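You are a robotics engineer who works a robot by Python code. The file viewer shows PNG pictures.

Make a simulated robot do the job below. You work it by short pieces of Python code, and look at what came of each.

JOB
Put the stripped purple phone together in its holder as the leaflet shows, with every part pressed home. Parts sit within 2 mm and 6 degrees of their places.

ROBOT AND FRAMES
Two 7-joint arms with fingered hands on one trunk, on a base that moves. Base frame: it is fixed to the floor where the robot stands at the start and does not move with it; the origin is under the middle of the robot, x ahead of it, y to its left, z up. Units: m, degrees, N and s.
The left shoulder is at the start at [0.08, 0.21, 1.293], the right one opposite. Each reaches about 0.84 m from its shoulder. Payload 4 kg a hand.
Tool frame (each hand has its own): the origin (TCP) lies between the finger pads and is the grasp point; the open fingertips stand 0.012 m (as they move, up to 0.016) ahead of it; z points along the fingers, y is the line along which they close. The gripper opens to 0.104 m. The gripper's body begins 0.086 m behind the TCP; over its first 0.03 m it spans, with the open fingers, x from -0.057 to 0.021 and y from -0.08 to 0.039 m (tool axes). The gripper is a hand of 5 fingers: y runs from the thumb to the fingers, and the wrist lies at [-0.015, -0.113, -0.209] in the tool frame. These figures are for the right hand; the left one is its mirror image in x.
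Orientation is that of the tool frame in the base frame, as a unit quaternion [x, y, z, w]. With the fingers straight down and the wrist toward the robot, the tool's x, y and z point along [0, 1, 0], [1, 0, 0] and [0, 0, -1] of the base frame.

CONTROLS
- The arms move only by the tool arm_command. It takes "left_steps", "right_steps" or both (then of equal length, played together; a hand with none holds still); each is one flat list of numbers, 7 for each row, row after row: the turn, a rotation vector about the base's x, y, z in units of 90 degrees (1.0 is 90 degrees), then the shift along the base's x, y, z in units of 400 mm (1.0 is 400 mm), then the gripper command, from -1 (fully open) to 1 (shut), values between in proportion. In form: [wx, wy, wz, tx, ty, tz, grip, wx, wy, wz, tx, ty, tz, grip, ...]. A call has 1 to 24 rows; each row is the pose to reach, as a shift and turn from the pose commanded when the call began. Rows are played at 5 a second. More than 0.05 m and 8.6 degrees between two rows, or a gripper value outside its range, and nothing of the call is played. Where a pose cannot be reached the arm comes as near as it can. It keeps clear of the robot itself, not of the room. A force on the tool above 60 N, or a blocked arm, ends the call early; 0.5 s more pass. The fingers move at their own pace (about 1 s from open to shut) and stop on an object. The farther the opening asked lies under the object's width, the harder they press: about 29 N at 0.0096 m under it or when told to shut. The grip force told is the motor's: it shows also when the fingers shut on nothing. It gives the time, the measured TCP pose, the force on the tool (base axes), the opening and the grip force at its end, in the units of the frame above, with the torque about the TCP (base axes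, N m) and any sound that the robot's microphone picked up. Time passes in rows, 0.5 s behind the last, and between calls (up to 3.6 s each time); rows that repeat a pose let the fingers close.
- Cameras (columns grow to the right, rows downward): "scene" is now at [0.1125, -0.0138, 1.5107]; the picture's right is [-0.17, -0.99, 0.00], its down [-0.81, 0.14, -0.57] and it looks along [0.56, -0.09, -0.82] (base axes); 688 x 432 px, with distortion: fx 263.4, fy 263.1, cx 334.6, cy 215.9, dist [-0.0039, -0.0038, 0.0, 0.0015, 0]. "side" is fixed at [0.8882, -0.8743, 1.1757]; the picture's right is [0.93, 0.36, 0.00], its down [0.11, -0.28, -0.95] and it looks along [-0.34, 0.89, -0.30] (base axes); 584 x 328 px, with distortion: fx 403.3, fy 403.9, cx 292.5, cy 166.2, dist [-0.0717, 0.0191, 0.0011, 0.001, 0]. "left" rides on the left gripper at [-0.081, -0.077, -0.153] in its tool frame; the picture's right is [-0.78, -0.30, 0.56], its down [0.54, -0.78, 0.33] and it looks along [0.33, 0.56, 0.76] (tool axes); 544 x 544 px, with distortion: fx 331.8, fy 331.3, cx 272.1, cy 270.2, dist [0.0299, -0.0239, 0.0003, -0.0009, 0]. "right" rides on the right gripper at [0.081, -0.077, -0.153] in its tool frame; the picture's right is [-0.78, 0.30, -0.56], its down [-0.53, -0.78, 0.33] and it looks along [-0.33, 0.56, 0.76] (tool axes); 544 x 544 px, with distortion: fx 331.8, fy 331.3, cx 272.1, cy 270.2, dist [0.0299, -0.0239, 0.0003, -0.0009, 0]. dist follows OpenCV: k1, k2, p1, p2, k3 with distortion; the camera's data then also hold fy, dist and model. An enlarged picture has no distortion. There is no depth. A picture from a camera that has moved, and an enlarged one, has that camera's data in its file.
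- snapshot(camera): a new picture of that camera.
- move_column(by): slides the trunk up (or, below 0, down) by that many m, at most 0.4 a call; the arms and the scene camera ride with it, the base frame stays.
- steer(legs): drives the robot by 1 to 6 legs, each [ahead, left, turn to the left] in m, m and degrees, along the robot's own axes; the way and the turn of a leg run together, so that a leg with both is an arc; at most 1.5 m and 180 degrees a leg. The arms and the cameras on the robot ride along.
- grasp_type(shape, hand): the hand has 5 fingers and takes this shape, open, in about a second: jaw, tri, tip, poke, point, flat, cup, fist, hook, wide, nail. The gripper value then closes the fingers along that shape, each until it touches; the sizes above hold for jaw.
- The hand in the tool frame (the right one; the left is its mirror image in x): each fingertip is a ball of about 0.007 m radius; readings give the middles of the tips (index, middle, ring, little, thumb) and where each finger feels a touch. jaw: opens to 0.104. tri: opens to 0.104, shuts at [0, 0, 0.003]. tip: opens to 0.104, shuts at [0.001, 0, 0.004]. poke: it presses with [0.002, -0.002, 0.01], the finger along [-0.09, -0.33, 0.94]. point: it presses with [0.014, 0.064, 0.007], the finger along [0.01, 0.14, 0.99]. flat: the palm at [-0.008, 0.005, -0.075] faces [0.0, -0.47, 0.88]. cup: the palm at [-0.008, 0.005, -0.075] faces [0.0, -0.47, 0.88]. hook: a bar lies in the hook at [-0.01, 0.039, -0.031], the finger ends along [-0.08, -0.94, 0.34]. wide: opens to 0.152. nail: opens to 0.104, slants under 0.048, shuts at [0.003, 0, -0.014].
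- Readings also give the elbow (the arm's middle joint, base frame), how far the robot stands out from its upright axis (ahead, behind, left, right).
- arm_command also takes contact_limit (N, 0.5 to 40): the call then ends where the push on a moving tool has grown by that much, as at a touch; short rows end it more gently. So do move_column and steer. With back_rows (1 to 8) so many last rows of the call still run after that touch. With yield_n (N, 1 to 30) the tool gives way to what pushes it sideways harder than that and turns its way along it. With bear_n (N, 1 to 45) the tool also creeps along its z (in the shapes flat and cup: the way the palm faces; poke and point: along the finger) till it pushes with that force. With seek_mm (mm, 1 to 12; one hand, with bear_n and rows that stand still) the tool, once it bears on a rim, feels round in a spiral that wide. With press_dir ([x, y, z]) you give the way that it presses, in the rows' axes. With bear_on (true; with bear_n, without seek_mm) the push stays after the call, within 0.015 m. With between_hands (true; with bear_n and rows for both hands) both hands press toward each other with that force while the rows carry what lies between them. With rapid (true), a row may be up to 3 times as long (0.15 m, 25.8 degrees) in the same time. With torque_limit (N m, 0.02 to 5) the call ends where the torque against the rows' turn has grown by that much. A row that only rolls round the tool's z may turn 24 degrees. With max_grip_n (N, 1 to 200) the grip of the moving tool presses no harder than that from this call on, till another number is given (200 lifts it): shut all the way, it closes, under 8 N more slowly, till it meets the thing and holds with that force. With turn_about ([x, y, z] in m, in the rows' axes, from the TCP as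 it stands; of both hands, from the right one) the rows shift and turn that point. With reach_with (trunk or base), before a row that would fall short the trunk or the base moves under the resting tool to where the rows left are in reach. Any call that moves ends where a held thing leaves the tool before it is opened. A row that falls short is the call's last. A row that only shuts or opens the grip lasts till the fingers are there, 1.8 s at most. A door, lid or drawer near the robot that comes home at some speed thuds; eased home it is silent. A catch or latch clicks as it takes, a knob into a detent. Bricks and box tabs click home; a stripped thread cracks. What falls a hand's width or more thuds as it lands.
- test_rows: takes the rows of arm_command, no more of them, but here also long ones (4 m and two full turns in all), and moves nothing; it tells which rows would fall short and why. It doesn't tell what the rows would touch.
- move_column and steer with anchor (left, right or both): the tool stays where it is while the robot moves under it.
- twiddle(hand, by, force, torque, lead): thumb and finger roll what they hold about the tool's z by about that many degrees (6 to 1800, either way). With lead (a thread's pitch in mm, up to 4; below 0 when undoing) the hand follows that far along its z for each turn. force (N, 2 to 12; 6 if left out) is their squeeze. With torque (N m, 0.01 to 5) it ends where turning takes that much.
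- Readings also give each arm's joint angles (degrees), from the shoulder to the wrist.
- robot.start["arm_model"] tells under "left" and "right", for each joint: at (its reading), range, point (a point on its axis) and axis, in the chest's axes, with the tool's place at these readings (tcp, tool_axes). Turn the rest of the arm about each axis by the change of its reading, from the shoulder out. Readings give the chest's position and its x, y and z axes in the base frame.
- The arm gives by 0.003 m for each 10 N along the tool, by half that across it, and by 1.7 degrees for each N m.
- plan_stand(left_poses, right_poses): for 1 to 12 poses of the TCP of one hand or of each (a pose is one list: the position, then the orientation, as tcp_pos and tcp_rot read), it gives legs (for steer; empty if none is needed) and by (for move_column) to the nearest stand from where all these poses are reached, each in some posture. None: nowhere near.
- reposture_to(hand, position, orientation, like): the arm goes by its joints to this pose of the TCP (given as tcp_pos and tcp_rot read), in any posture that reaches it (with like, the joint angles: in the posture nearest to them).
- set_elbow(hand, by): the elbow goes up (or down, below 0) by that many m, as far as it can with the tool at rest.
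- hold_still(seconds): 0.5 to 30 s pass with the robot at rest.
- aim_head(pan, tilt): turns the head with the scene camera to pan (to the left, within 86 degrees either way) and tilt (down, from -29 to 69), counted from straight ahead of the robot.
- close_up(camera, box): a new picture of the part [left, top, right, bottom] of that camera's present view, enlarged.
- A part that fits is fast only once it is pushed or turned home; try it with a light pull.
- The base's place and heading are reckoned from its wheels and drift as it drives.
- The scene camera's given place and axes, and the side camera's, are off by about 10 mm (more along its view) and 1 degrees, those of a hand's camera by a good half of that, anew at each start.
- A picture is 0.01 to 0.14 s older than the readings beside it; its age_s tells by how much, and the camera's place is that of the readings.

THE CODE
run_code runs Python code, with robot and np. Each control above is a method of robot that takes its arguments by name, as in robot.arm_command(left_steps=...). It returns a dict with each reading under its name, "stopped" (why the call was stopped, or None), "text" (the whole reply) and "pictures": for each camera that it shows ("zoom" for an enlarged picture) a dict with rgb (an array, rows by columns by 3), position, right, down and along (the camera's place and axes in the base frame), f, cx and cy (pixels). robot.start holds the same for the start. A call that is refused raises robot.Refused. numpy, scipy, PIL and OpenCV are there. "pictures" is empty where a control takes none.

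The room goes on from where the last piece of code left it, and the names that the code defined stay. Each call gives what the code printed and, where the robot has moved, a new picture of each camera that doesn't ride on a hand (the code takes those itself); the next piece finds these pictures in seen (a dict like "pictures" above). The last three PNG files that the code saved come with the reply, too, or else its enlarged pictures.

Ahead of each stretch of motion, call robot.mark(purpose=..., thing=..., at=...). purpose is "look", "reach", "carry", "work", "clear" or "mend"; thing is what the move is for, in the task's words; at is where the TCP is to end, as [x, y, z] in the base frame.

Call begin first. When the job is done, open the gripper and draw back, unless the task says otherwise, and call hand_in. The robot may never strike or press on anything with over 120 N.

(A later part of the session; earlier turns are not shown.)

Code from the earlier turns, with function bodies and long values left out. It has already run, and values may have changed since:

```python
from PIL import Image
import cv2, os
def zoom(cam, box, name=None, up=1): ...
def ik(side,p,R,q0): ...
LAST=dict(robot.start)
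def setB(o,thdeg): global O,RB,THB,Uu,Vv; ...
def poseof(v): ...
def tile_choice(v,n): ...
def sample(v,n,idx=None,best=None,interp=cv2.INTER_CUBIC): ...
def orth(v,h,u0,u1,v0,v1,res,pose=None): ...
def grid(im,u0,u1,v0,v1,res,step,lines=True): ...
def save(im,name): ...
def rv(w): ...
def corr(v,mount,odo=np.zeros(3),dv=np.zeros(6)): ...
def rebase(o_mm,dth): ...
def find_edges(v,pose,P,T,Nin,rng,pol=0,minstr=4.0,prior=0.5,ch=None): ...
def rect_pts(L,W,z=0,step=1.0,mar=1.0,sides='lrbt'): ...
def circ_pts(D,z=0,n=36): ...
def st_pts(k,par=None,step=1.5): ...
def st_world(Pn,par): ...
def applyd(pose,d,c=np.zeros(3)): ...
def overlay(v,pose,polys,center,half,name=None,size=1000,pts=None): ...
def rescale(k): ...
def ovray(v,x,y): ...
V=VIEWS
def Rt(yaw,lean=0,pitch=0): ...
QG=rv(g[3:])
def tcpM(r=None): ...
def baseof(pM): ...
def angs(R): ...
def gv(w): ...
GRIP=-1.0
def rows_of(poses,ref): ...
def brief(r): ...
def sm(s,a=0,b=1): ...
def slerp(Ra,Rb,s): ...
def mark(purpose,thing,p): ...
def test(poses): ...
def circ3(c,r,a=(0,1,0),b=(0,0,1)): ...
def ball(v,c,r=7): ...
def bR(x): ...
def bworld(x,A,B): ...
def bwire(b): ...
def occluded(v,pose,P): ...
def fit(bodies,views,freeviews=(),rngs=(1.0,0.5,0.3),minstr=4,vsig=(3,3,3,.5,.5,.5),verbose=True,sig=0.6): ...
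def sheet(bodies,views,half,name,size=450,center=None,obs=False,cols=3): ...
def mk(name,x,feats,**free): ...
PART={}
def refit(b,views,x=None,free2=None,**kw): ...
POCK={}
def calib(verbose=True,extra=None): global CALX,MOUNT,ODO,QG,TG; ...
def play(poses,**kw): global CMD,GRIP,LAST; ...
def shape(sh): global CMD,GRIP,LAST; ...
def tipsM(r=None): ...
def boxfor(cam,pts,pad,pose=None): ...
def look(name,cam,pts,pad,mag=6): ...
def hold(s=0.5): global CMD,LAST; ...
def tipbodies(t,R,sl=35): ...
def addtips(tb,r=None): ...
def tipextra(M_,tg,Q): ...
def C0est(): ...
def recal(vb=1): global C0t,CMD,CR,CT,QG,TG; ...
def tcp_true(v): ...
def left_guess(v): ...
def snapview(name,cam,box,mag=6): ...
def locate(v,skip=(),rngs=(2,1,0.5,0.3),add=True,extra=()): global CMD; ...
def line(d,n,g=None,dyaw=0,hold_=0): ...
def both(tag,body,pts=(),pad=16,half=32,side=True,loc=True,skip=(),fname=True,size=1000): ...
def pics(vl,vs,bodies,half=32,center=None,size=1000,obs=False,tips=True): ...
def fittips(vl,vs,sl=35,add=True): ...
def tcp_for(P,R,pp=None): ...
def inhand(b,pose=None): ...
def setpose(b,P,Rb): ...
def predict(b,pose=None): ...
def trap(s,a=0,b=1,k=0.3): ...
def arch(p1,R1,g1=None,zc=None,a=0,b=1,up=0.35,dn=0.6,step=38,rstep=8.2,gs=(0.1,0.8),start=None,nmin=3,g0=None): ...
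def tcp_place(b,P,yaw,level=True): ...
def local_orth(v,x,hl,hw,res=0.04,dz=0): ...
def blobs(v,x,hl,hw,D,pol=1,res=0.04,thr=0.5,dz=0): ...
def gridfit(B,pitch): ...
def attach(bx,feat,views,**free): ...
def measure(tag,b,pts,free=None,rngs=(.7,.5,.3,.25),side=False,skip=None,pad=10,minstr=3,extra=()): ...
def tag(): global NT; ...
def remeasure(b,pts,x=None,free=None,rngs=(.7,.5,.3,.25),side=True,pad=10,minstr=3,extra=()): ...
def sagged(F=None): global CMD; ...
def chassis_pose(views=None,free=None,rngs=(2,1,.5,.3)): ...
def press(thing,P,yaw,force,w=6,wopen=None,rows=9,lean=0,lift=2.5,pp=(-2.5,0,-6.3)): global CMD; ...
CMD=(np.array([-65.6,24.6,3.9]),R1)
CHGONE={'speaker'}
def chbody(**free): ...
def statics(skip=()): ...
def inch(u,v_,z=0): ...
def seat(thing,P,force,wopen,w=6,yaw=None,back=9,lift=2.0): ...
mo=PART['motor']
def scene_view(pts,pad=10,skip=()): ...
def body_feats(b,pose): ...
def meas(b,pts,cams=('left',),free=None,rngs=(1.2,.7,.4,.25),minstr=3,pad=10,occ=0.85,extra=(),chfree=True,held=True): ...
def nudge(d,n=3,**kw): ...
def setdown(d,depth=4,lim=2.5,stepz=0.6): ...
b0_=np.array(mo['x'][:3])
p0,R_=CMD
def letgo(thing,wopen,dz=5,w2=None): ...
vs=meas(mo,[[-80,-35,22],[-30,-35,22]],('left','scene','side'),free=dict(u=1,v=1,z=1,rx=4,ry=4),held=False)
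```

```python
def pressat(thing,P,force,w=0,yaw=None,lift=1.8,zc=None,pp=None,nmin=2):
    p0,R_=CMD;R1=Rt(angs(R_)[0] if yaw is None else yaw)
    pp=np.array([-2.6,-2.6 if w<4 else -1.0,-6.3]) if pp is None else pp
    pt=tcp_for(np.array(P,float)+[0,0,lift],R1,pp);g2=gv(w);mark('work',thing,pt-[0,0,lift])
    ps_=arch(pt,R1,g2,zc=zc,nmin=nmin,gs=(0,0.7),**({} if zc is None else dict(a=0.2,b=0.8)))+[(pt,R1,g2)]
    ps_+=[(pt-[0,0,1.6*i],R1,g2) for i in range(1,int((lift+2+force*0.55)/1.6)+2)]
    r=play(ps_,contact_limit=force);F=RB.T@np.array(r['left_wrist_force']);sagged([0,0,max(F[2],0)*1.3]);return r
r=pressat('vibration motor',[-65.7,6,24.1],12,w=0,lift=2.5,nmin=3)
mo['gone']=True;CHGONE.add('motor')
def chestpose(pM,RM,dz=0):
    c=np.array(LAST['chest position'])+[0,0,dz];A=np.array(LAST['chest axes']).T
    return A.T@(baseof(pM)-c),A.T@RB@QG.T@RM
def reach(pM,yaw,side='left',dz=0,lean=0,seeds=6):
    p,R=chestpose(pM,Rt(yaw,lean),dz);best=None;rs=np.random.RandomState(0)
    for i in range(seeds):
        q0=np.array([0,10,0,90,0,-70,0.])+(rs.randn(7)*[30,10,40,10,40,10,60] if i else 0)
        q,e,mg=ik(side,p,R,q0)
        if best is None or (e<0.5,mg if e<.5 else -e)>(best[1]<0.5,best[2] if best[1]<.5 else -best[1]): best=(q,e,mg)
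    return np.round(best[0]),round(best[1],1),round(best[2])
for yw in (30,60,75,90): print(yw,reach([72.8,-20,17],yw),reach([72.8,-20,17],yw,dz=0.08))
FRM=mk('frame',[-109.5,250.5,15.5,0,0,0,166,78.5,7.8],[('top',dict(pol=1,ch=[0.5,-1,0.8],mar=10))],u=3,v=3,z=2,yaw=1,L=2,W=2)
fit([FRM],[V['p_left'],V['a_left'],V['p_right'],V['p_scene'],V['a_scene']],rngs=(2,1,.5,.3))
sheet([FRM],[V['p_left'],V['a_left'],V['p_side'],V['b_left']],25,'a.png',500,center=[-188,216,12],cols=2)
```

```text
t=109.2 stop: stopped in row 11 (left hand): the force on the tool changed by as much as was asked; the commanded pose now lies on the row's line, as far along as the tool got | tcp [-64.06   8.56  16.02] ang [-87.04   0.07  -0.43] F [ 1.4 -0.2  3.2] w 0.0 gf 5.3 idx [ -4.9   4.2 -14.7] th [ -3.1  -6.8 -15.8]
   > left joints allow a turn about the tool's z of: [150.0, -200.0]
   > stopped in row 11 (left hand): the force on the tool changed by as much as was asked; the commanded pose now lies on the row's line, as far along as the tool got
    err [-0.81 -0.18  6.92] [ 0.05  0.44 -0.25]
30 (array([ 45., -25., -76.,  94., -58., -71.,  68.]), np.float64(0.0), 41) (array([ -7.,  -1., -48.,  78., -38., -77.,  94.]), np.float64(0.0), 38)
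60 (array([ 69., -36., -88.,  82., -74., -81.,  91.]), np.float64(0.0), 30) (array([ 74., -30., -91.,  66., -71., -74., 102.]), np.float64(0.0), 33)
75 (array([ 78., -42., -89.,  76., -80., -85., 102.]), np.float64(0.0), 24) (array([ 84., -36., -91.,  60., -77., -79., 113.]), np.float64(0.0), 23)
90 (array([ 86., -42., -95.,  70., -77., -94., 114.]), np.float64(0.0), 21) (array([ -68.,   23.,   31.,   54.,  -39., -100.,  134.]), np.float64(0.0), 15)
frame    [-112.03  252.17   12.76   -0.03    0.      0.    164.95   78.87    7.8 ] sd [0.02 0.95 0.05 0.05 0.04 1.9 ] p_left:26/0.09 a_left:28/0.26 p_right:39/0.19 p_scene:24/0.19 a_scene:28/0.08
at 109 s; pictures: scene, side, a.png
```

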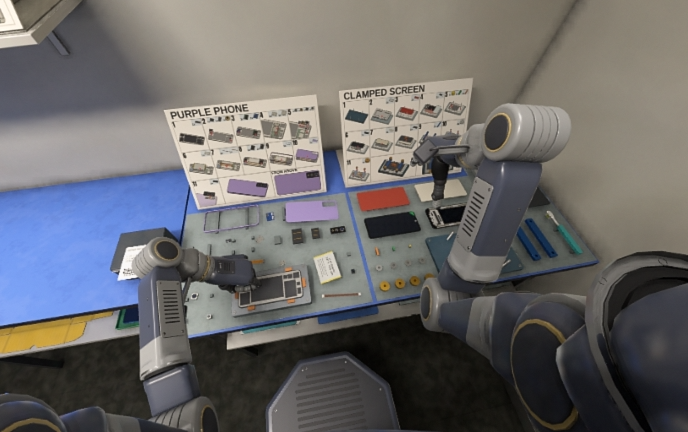

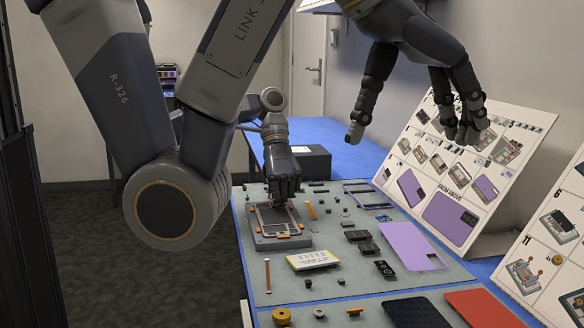

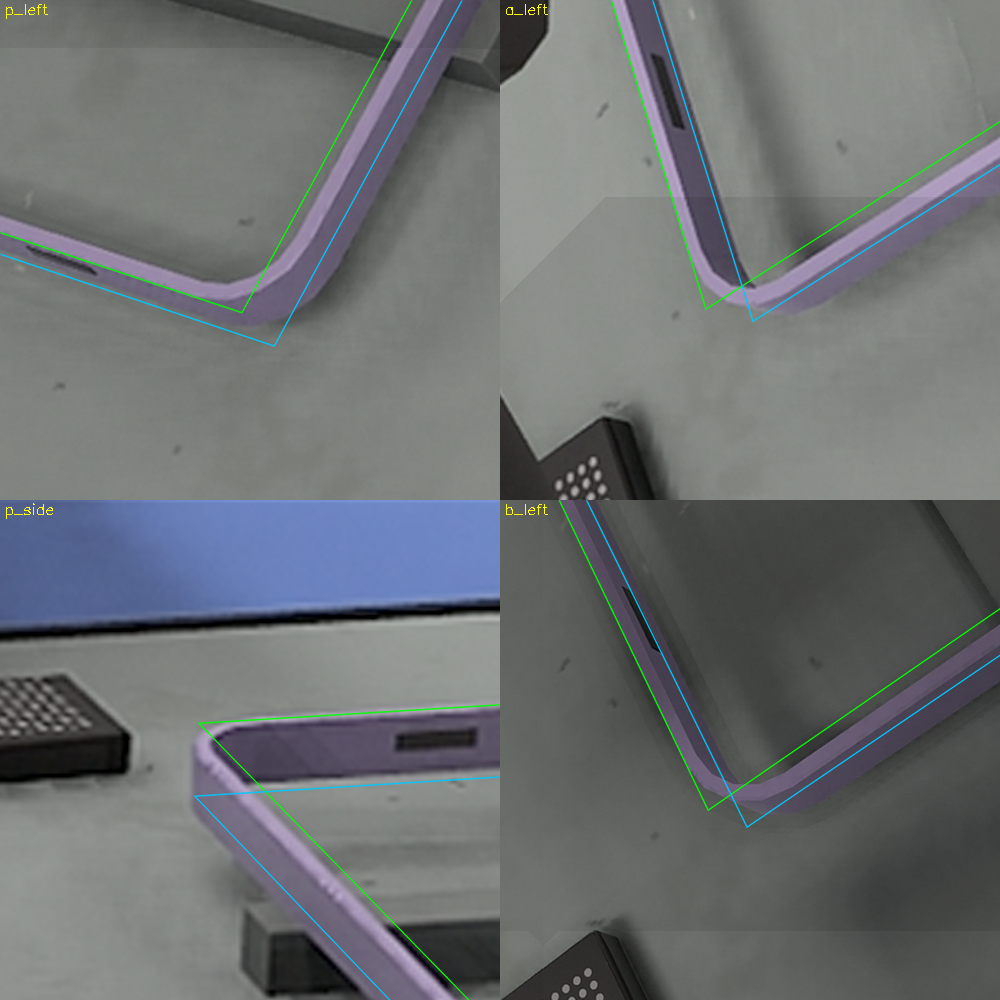

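```python
import inspect
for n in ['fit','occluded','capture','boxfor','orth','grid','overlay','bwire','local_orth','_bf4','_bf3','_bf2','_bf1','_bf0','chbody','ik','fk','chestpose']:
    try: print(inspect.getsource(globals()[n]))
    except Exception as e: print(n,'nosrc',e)
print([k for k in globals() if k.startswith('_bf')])
z=robot.snapshot(camera='scene')['pictures']['scene'];Image.fromarray(z['rgb']).resize((1376,864),Image.LANCZOS).save('a.png')
z=robot.snapshot(camera='left')['pictures']['left'];Image.fromarray(z['rgb']).resize((1088,1088),Image.LANCZOS).save('b.png')
im=orth(V['p_scene'],5,-260,260,-90,330,0.33);save(grid(im,-260,260,-90,330,0.33,50,False),'c.png')
print(list(V.keys()))
```

```text
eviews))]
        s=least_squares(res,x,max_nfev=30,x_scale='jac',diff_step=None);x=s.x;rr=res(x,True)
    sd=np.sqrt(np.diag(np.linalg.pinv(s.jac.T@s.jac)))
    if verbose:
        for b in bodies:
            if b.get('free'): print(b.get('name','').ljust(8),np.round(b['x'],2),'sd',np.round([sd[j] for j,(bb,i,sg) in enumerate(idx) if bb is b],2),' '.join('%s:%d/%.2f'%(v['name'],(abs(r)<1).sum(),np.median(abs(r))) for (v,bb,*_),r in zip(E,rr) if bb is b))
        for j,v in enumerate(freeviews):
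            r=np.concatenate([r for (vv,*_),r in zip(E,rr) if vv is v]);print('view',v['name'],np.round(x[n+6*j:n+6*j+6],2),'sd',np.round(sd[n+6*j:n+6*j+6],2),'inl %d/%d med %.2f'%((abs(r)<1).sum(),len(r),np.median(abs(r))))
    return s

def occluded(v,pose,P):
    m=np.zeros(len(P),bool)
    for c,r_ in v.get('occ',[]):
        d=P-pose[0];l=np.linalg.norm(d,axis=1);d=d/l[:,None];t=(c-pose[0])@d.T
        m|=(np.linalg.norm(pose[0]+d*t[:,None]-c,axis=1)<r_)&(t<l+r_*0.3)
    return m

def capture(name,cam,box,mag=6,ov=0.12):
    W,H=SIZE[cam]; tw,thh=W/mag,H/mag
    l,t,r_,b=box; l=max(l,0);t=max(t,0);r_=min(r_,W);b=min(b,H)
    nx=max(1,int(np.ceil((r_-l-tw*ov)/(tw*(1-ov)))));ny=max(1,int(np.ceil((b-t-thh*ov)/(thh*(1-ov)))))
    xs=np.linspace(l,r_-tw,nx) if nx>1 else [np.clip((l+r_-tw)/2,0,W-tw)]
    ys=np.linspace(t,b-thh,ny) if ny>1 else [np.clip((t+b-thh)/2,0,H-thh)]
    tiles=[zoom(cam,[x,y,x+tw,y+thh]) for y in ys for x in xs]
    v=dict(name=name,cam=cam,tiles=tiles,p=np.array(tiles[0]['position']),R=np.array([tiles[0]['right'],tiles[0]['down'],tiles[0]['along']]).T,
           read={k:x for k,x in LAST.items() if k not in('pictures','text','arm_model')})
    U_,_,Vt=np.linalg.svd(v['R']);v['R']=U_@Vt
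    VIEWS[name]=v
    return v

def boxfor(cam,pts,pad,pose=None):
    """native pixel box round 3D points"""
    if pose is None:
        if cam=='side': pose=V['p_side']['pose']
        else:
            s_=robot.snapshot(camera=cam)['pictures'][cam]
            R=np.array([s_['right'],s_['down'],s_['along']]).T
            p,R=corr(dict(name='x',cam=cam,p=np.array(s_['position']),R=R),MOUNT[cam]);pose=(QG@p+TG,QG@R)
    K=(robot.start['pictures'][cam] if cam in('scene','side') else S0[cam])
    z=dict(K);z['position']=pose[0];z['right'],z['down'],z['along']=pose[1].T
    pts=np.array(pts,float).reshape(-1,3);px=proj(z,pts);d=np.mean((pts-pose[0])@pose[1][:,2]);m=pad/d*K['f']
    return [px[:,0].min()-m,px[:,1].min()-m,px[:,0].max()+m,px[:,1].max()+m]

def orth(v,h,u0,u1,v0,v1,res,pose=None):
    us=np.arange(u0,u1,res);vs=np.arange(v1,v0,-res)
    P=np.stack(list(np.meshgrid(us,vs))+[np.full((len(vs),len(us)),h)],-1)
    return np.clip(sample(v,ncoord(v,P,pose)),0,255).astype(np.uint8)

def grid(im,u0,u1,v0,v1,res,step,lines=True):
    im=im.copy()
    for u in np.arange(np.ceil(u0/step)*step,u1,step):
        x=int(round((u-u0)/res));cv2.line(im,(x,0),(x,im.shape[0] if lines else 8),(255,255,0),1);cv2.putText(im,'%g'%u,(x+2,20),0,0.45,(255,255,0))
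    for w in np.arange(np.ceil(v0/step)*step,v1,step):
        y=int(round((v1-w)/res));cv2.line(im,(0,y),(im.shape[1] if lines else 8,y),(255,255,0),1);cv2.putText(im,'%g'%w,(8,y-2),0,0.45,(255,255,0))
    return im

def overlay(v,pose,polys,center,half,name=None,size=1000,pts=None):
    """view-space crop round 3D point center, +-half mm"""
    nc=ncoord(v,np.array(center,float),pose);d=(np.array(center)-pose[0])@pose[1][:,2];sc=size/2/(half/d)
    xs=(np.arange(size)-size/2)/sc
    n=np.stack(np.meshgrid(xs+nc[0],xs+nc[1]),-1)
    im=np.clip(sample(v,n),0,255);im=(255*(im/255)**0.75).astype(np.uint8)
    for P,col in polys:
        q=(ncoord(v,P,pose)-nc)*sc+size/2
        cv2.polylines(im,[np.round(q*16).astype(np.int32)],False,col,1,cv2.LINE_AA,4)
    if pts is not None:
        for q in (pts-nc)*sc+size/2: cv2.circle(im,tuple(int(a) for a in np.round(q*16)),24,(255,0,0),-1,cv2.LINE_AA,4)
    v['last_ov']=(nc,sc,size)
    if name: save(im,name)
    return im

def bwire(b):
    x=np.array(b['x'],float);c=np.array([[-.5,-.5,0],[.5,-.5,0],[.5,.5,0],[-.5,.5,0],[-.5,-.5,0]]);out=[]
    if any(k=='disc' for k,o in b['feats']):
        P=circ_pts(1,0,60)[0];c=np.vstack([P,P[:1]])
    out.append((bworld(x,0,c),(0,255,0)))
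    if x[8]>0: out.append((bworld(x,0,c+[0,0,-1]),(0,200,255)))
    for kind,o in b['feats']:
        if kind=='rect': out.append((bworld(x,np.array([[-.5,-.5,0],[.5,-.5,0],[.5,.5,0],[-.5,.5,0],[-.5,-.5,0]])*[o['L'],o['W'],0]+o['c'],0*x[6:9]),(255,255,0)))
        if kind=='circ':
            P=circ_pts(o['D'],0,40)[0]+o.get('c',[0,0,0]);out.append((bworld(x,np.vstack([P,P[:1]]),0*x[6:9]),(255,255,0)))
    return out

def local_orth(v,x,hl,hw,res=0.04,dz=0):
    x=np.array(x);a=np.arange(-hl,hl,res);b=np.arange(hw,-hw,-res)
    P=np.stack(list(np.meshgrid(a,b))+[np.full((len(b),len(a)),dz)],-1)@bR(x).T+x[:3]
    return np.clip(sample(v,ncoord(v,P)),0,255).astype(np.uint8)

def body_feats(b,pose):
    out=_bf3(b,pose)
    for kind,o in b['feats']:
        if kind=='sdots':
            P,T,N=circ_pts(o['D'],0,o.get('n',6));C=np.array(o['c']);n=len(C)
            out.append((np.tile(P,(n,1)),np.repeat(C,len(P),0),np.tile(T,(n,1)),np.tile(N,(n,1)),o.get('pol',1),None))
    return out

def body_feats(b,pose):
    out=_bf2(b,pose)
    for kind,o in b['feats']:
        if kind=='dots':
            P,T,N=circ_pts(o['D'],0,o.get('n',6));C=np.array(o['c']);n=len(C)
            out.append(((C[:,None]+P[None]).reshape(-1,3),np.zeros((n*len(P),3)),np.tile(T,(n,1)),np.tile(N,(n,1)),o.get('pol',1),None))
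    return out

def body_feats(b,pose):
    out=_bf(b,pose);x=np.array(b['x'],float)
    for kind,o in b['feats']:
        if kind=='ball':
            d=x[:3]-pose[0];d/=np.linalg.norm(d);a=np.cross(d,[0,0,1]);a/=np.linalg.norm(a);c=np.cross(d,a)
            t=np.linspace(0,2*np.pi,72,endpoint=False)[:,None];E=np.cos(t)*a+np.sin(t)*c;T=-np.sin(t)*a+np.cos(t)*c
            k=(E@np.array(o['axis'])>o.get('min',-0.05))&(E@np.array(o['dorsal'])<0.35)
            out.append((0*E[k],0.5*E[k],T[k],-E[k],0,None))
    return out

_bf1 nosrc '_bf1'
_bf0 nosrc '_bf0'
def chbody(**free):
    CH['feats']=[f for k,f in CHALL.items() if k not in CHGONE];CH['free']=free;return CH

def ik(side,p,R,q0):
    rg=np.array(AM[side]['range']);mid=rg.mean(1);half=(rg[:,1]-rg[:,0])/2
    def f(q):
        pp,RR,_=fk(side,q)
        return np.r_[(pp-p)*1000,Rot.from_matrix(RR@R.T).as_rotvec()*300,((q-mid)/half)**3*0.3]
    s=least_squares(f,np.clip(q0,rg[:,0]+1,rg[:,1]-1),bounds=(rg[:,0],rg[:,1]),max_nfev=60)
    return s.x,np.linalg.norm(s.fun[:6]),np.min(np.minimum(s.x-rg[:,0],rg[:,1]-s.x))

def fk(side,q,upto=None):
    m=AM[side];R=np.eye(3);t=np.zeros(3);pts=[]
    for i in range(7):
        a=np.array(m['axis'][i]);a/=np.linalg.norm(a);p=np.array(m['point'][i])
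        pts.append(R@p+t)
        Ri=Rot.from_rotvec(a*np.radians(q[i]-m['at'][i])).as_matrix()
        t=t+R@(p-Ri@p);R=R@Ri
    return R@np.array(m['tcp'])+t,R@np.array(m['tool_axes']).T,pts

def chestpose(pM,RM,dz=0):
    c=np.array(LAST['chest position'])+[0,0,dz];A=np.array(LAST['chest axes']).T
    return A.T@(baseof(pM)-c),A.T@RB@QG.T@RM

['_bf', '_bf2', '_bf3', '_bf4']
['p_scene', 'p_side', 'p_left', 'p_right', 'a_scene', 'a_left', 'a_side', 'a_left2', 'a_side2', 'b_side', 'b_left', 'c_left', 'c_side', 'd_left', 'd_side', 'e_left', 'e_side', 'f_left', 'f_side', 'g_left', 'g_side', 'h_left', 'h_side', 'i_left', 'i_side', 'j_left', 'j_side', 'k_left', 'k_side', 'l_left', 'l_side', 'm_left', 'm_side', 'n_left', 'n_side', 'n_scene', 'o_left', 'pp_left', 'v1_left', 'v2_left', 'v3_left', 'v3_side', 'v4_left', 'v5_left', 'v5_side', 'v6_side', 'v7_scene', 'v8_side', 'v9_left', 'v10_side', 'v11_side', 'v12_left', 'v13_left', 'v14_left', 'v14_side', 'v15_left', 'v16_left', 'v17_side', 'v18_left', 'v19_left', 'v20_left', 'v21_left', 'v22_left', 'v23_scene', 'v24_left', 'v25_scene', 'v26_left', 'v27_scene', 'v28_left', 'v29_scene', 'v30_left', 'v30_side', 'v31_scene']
at 109 s; pictures: a.png, b.png, c.png
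```

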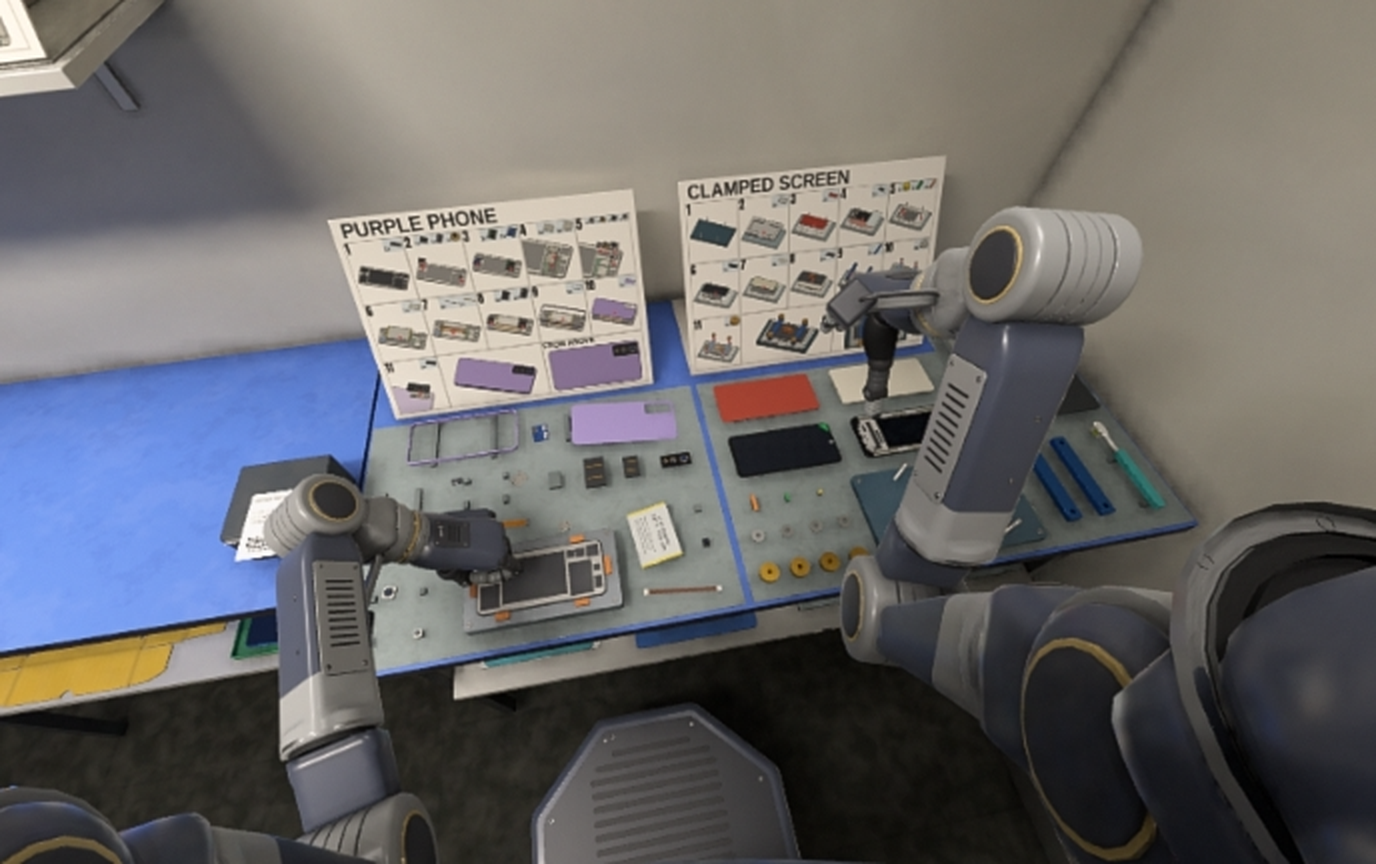

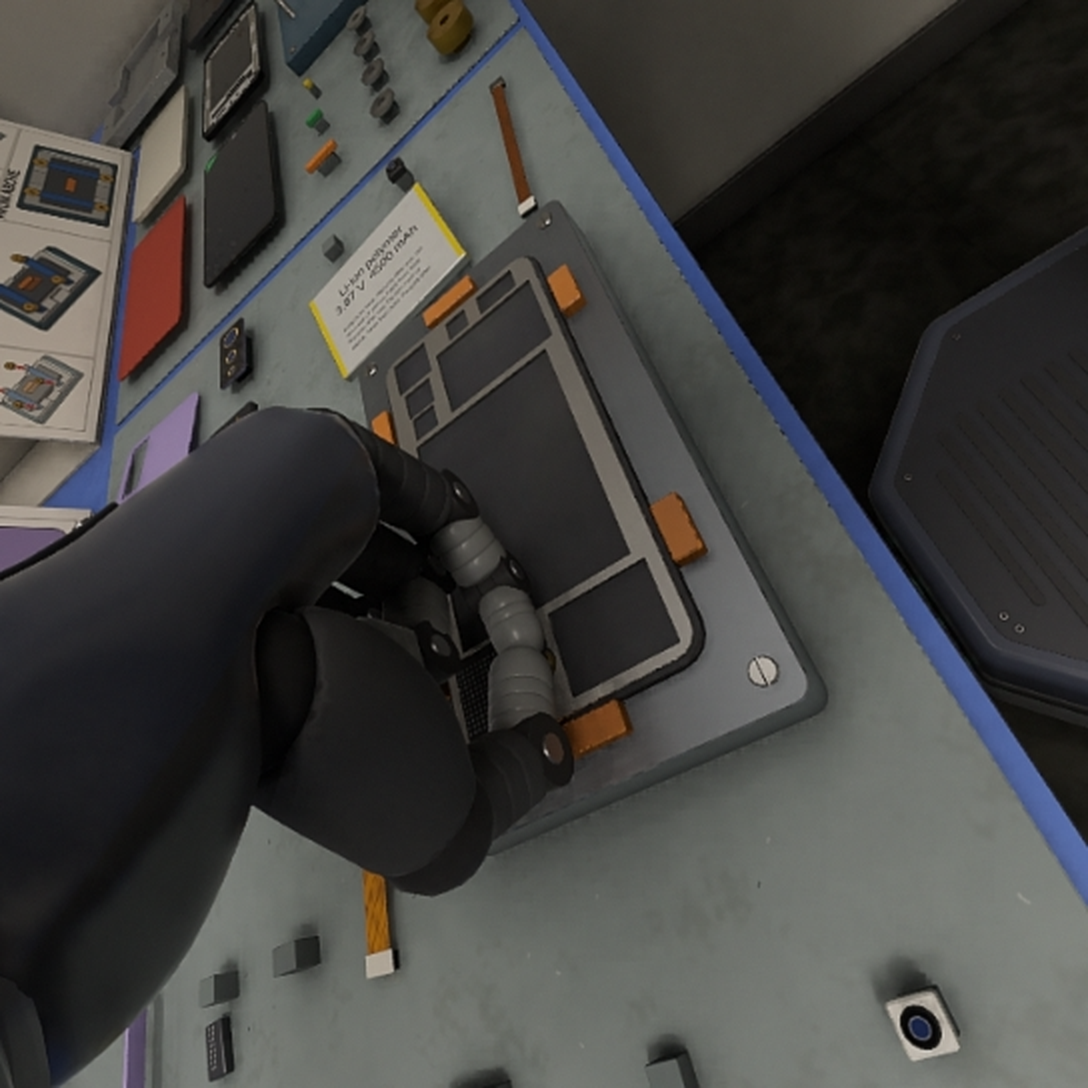

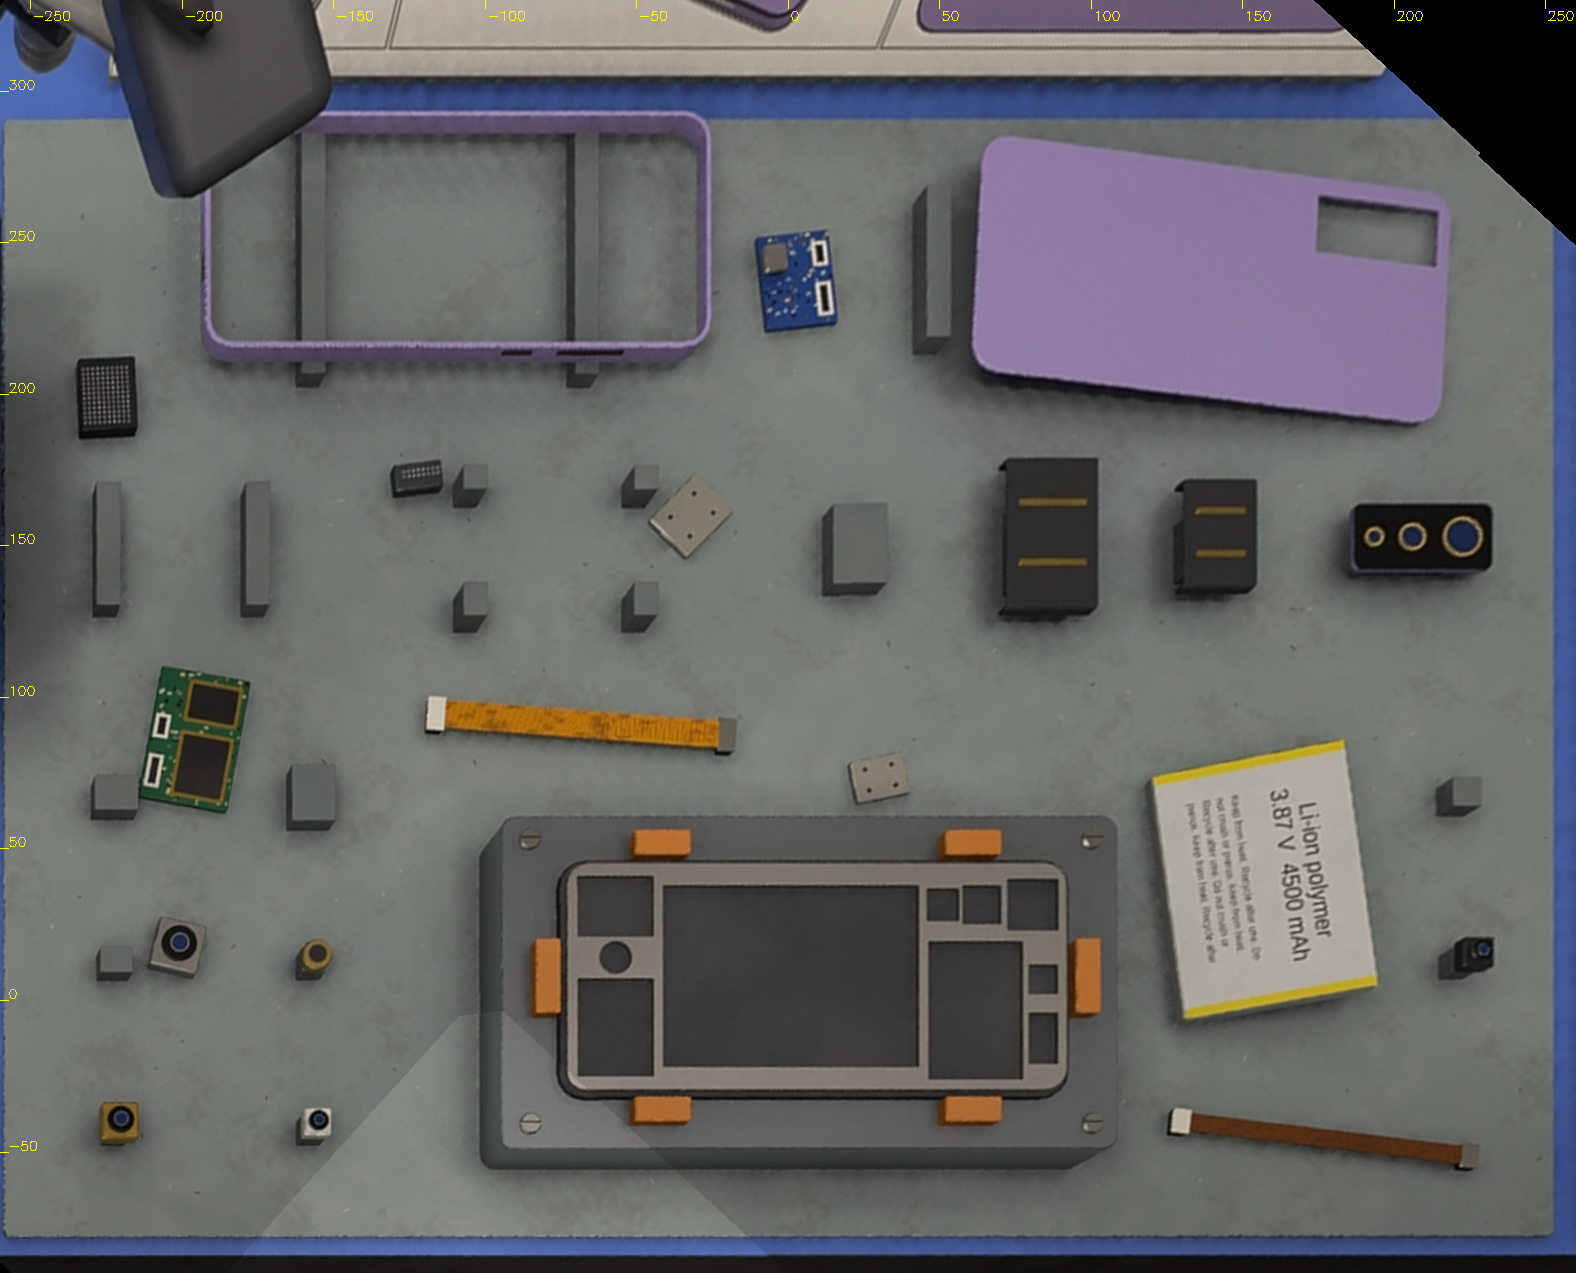

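```python
zoom('scene',[196,112,236,152],'a.png',1.5)
im=orth(V['p_scene'],3.2,-150,-85,140,220,0.07);save(grid(im,-150,-85,140,220,0.07,10,False),'b.png')
t=tipsM();print(np.round(t,1),LAST['left_fingertips'],LAST['left_joint_angles'] if 'left_joint_angles' in LAST else [k for k in LAST])
v=look('tmp','side',[t[0]+[25,0,20],t[4]+[-25,0,-8]],8);overlay(v,v['pose'],[],(t[0]+t[4])/2,45,'c.png',1100)
print(PART['ear']['x'],PART['ear']['feats'])
```

```text
[[-59.5   3.9  30.7]
 [-67.2  16.8  72.5]
 [-71.2  33.2  79.3]
 [-71.6  45.4  84.5]
 [-70.6   5.1  31.9]] [[-0.0049, 0.0042, -0.0147], [0.0085, -0.0031, -0.0565], [0.0251, -0.0063, -0.0632], [0.0373, -0.0061, -0.0684], [-0.0031, -0.0068, -0.0158]] ['stopped', 'text', 'time', 'left_tcp_pos', 'left_tcp_rot', 'left_wrist_force', 'left_moment', 'left_gripper_width', 'left_gripper_force', 'left_shape', 'left_fingertips', 'left_joint angles', 'left_elbow', 'right_tcp_pos', 'right_tcp_rot', 'right_wrist_force', 'right_moment', 'right_gripper_width', 'right_gripper_force', 'right_shape', 'right_fingertips', 'right_joint angles', 'right_elbow', "left joints allow a turn about the tool's z of", 'trunk travel left (down, up)', 'robot x, y, heading', 'stands out', 'chest position', 'chest axes', 'head pan, tilt', 'stopped in row 11 (left hand)', 'pictures']
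[-121.40195596857616, 174.46791858797474, 3.1936932474155335, -82.80372828404887, 0.0, 0.0, 8.774612093720236, 15.818173885743876, 3.2579034712093304] [('sil', {'pol': -1})]
at 109 s; pictures: a.png, b.png, c.png
```

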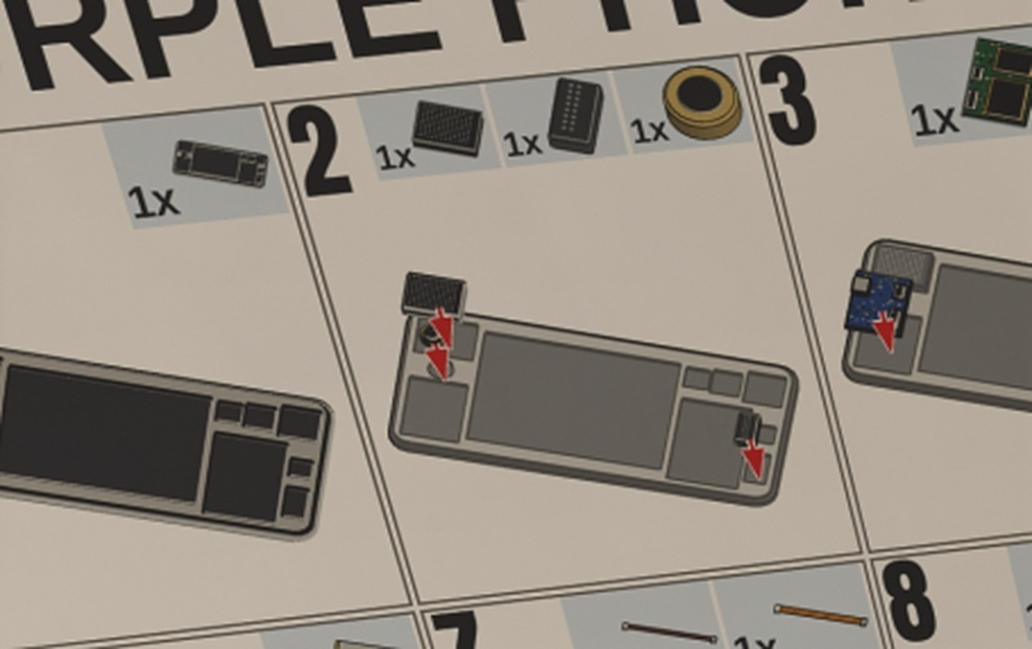

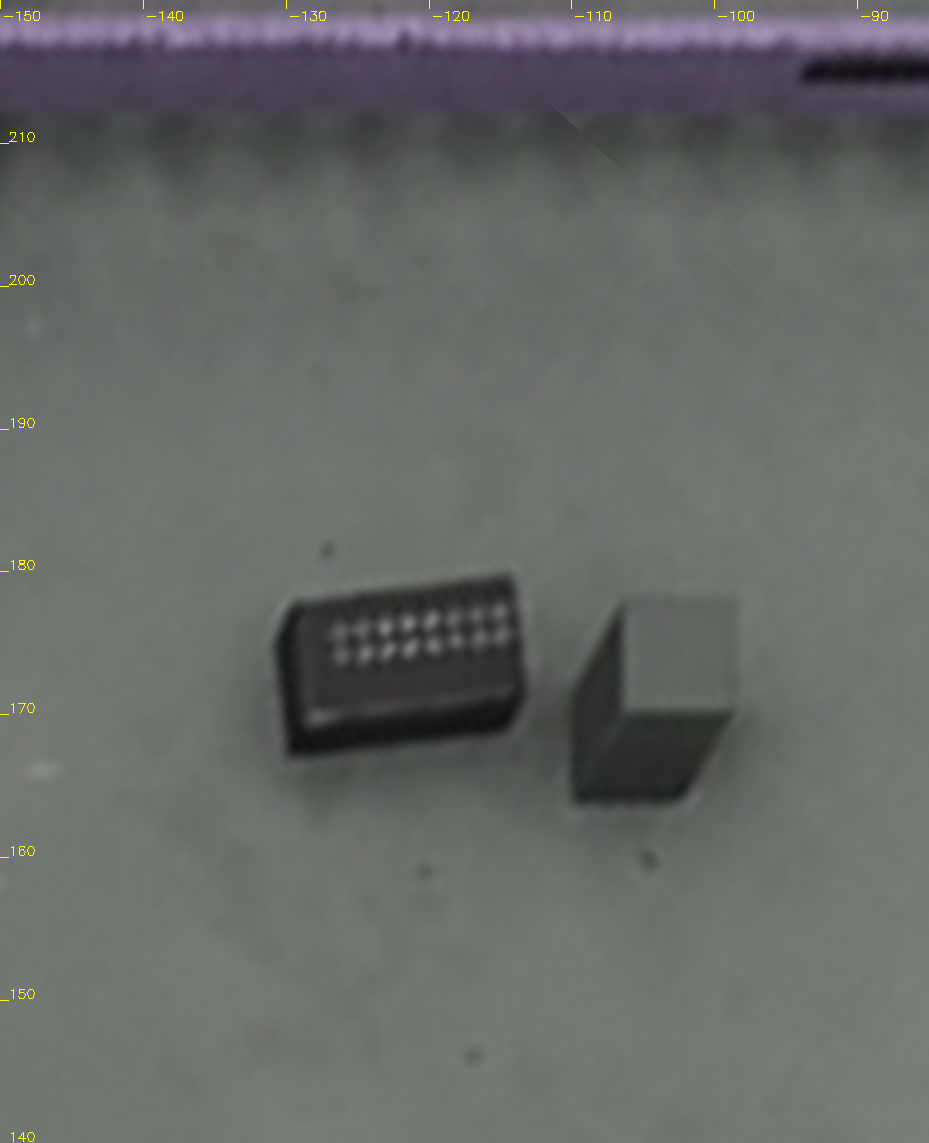

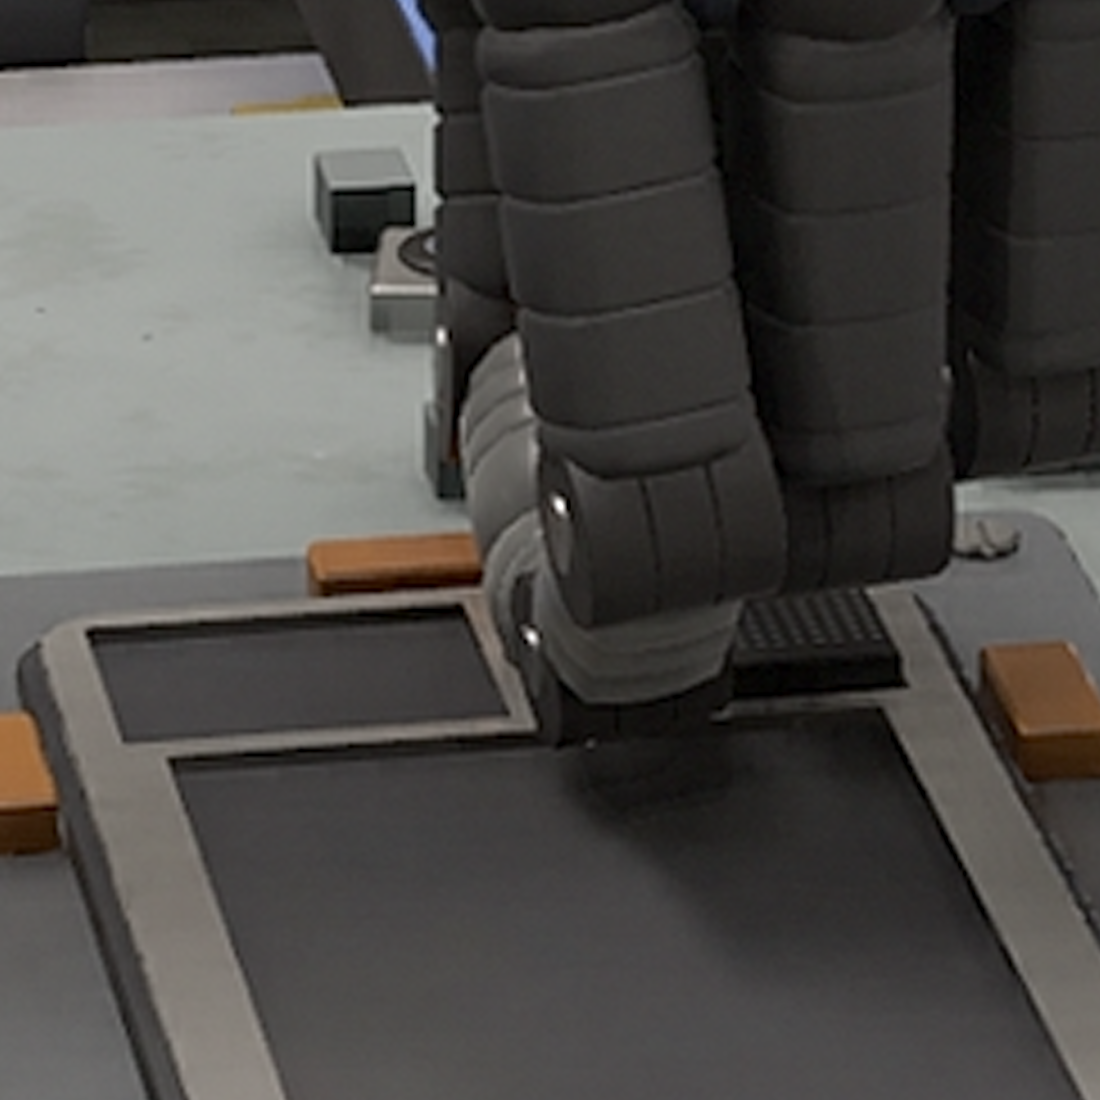

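```python
ims=[]
for n in ['l_side','m_side','n_side','v3_side','v5_side','v6_side','v8_side','v10_side','v11_side','v14_side','v17_side','v30_side']:
    v=V[n];t=tipsM(v['read']);p,R=tcpM(v['read'])
    print(n,np.round(p,1),np.round(angs(R),1),v['read']['left_shape'],round(v['read']['left_gripper_width']*1000,1),np.round(np.array(v['read']['left_fingertips'])[[0,4]]*1000,1).tolist())
    im=overlay(v,v['pose'],[],(t[0]+t[4])/2,42,None,520);cv2.putText(im,n,(4,14),0,0.5,(255,255,0));ims.append(im)
save(np.vstack([np.hstack(ims[i:i+3]) for i in (0,3)]),'a.png');save(np.vstack([np.hstack(ims[i:i+3]) for i in (6,9)]),'b.png')
```

```text
l_side [-225.5  202.4   -4.5] [14.2 11.9  0.3] nail 19.5 [[-3.0, 16.8, -13.2], [-2.8, -19.8, -15.3]]
m_side [-225.   201.     8.9] [14.2 11.9  0.3] nail 18.3 [[-2.5, 15.9, -12.7], [-3.3, -17.7, -14.8]]
n_side [-63.7  24.6  23.1] [-85.5  11.3  -1.3] nail 19.4 [[-3.5, 16.5, -13.8], [-1.7, -19.4, -14.8]]
v3_side [-65.   26.   19.2] [-86.9  -0.1   0.2] nail 11.0 [[-4.0, 11.8, -13.1], [-1.5, -14.3, -13.7]]
v5_side [-64.3  22.4  19.4] [-86.9  -0.5  -0. ] nail 25.1 [[-2.9, 19.9, -12.9], [-2.3, -20.6, -15.2]]
v6_side [-64.3  22.4  19.4] [-86.9  -0.5  -0. ] nail 25.1 [[-2.9, 19.9, -12.9], [-2.3, -20.6, -15.2]]
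v8_side [-65.8  23.1  15. ] [-86.9  -0.5   0.1] nail 25.4 [[-2.9, 19.9, -12.9], [-2.3, -20.6, -15.2]]
v10_side [-66.   22.9  17.2] [-86.9  -0.4   0. ] nail 17.4 [[-3.4, 15.2, -13.7], [-2.2, -17.8, -14.3]]
v11_side [-65.2  24.1  18.7] [-86.9  -0.4   0. ] nail 17.4 [[-3.4, 15.2, -13.7], [-2.2, -17.8, -14.3]]
v14_side [-63.1  26.5  11.1] [-86.9   0.4   0.4] nail 8.1 [[-5.0, 6.2, -18.8], [-2.7, -7.1, -19.4]]
v17_side [-66.1  24.5  19.9] [-86.9   0.    0.1] nail 17.9 [[-3.6, 16.0, -13.6], [-3.3, -18.3, -15.4]]
v30_side [-63.5   7.1  20.7] [-86.8  -0.5   0.1] nail 17.4 [[-2.3, 15.6, -13.9], [-1.1, -15.6, -14.4]]
at 109 s; pictures: a.png, b.png
```

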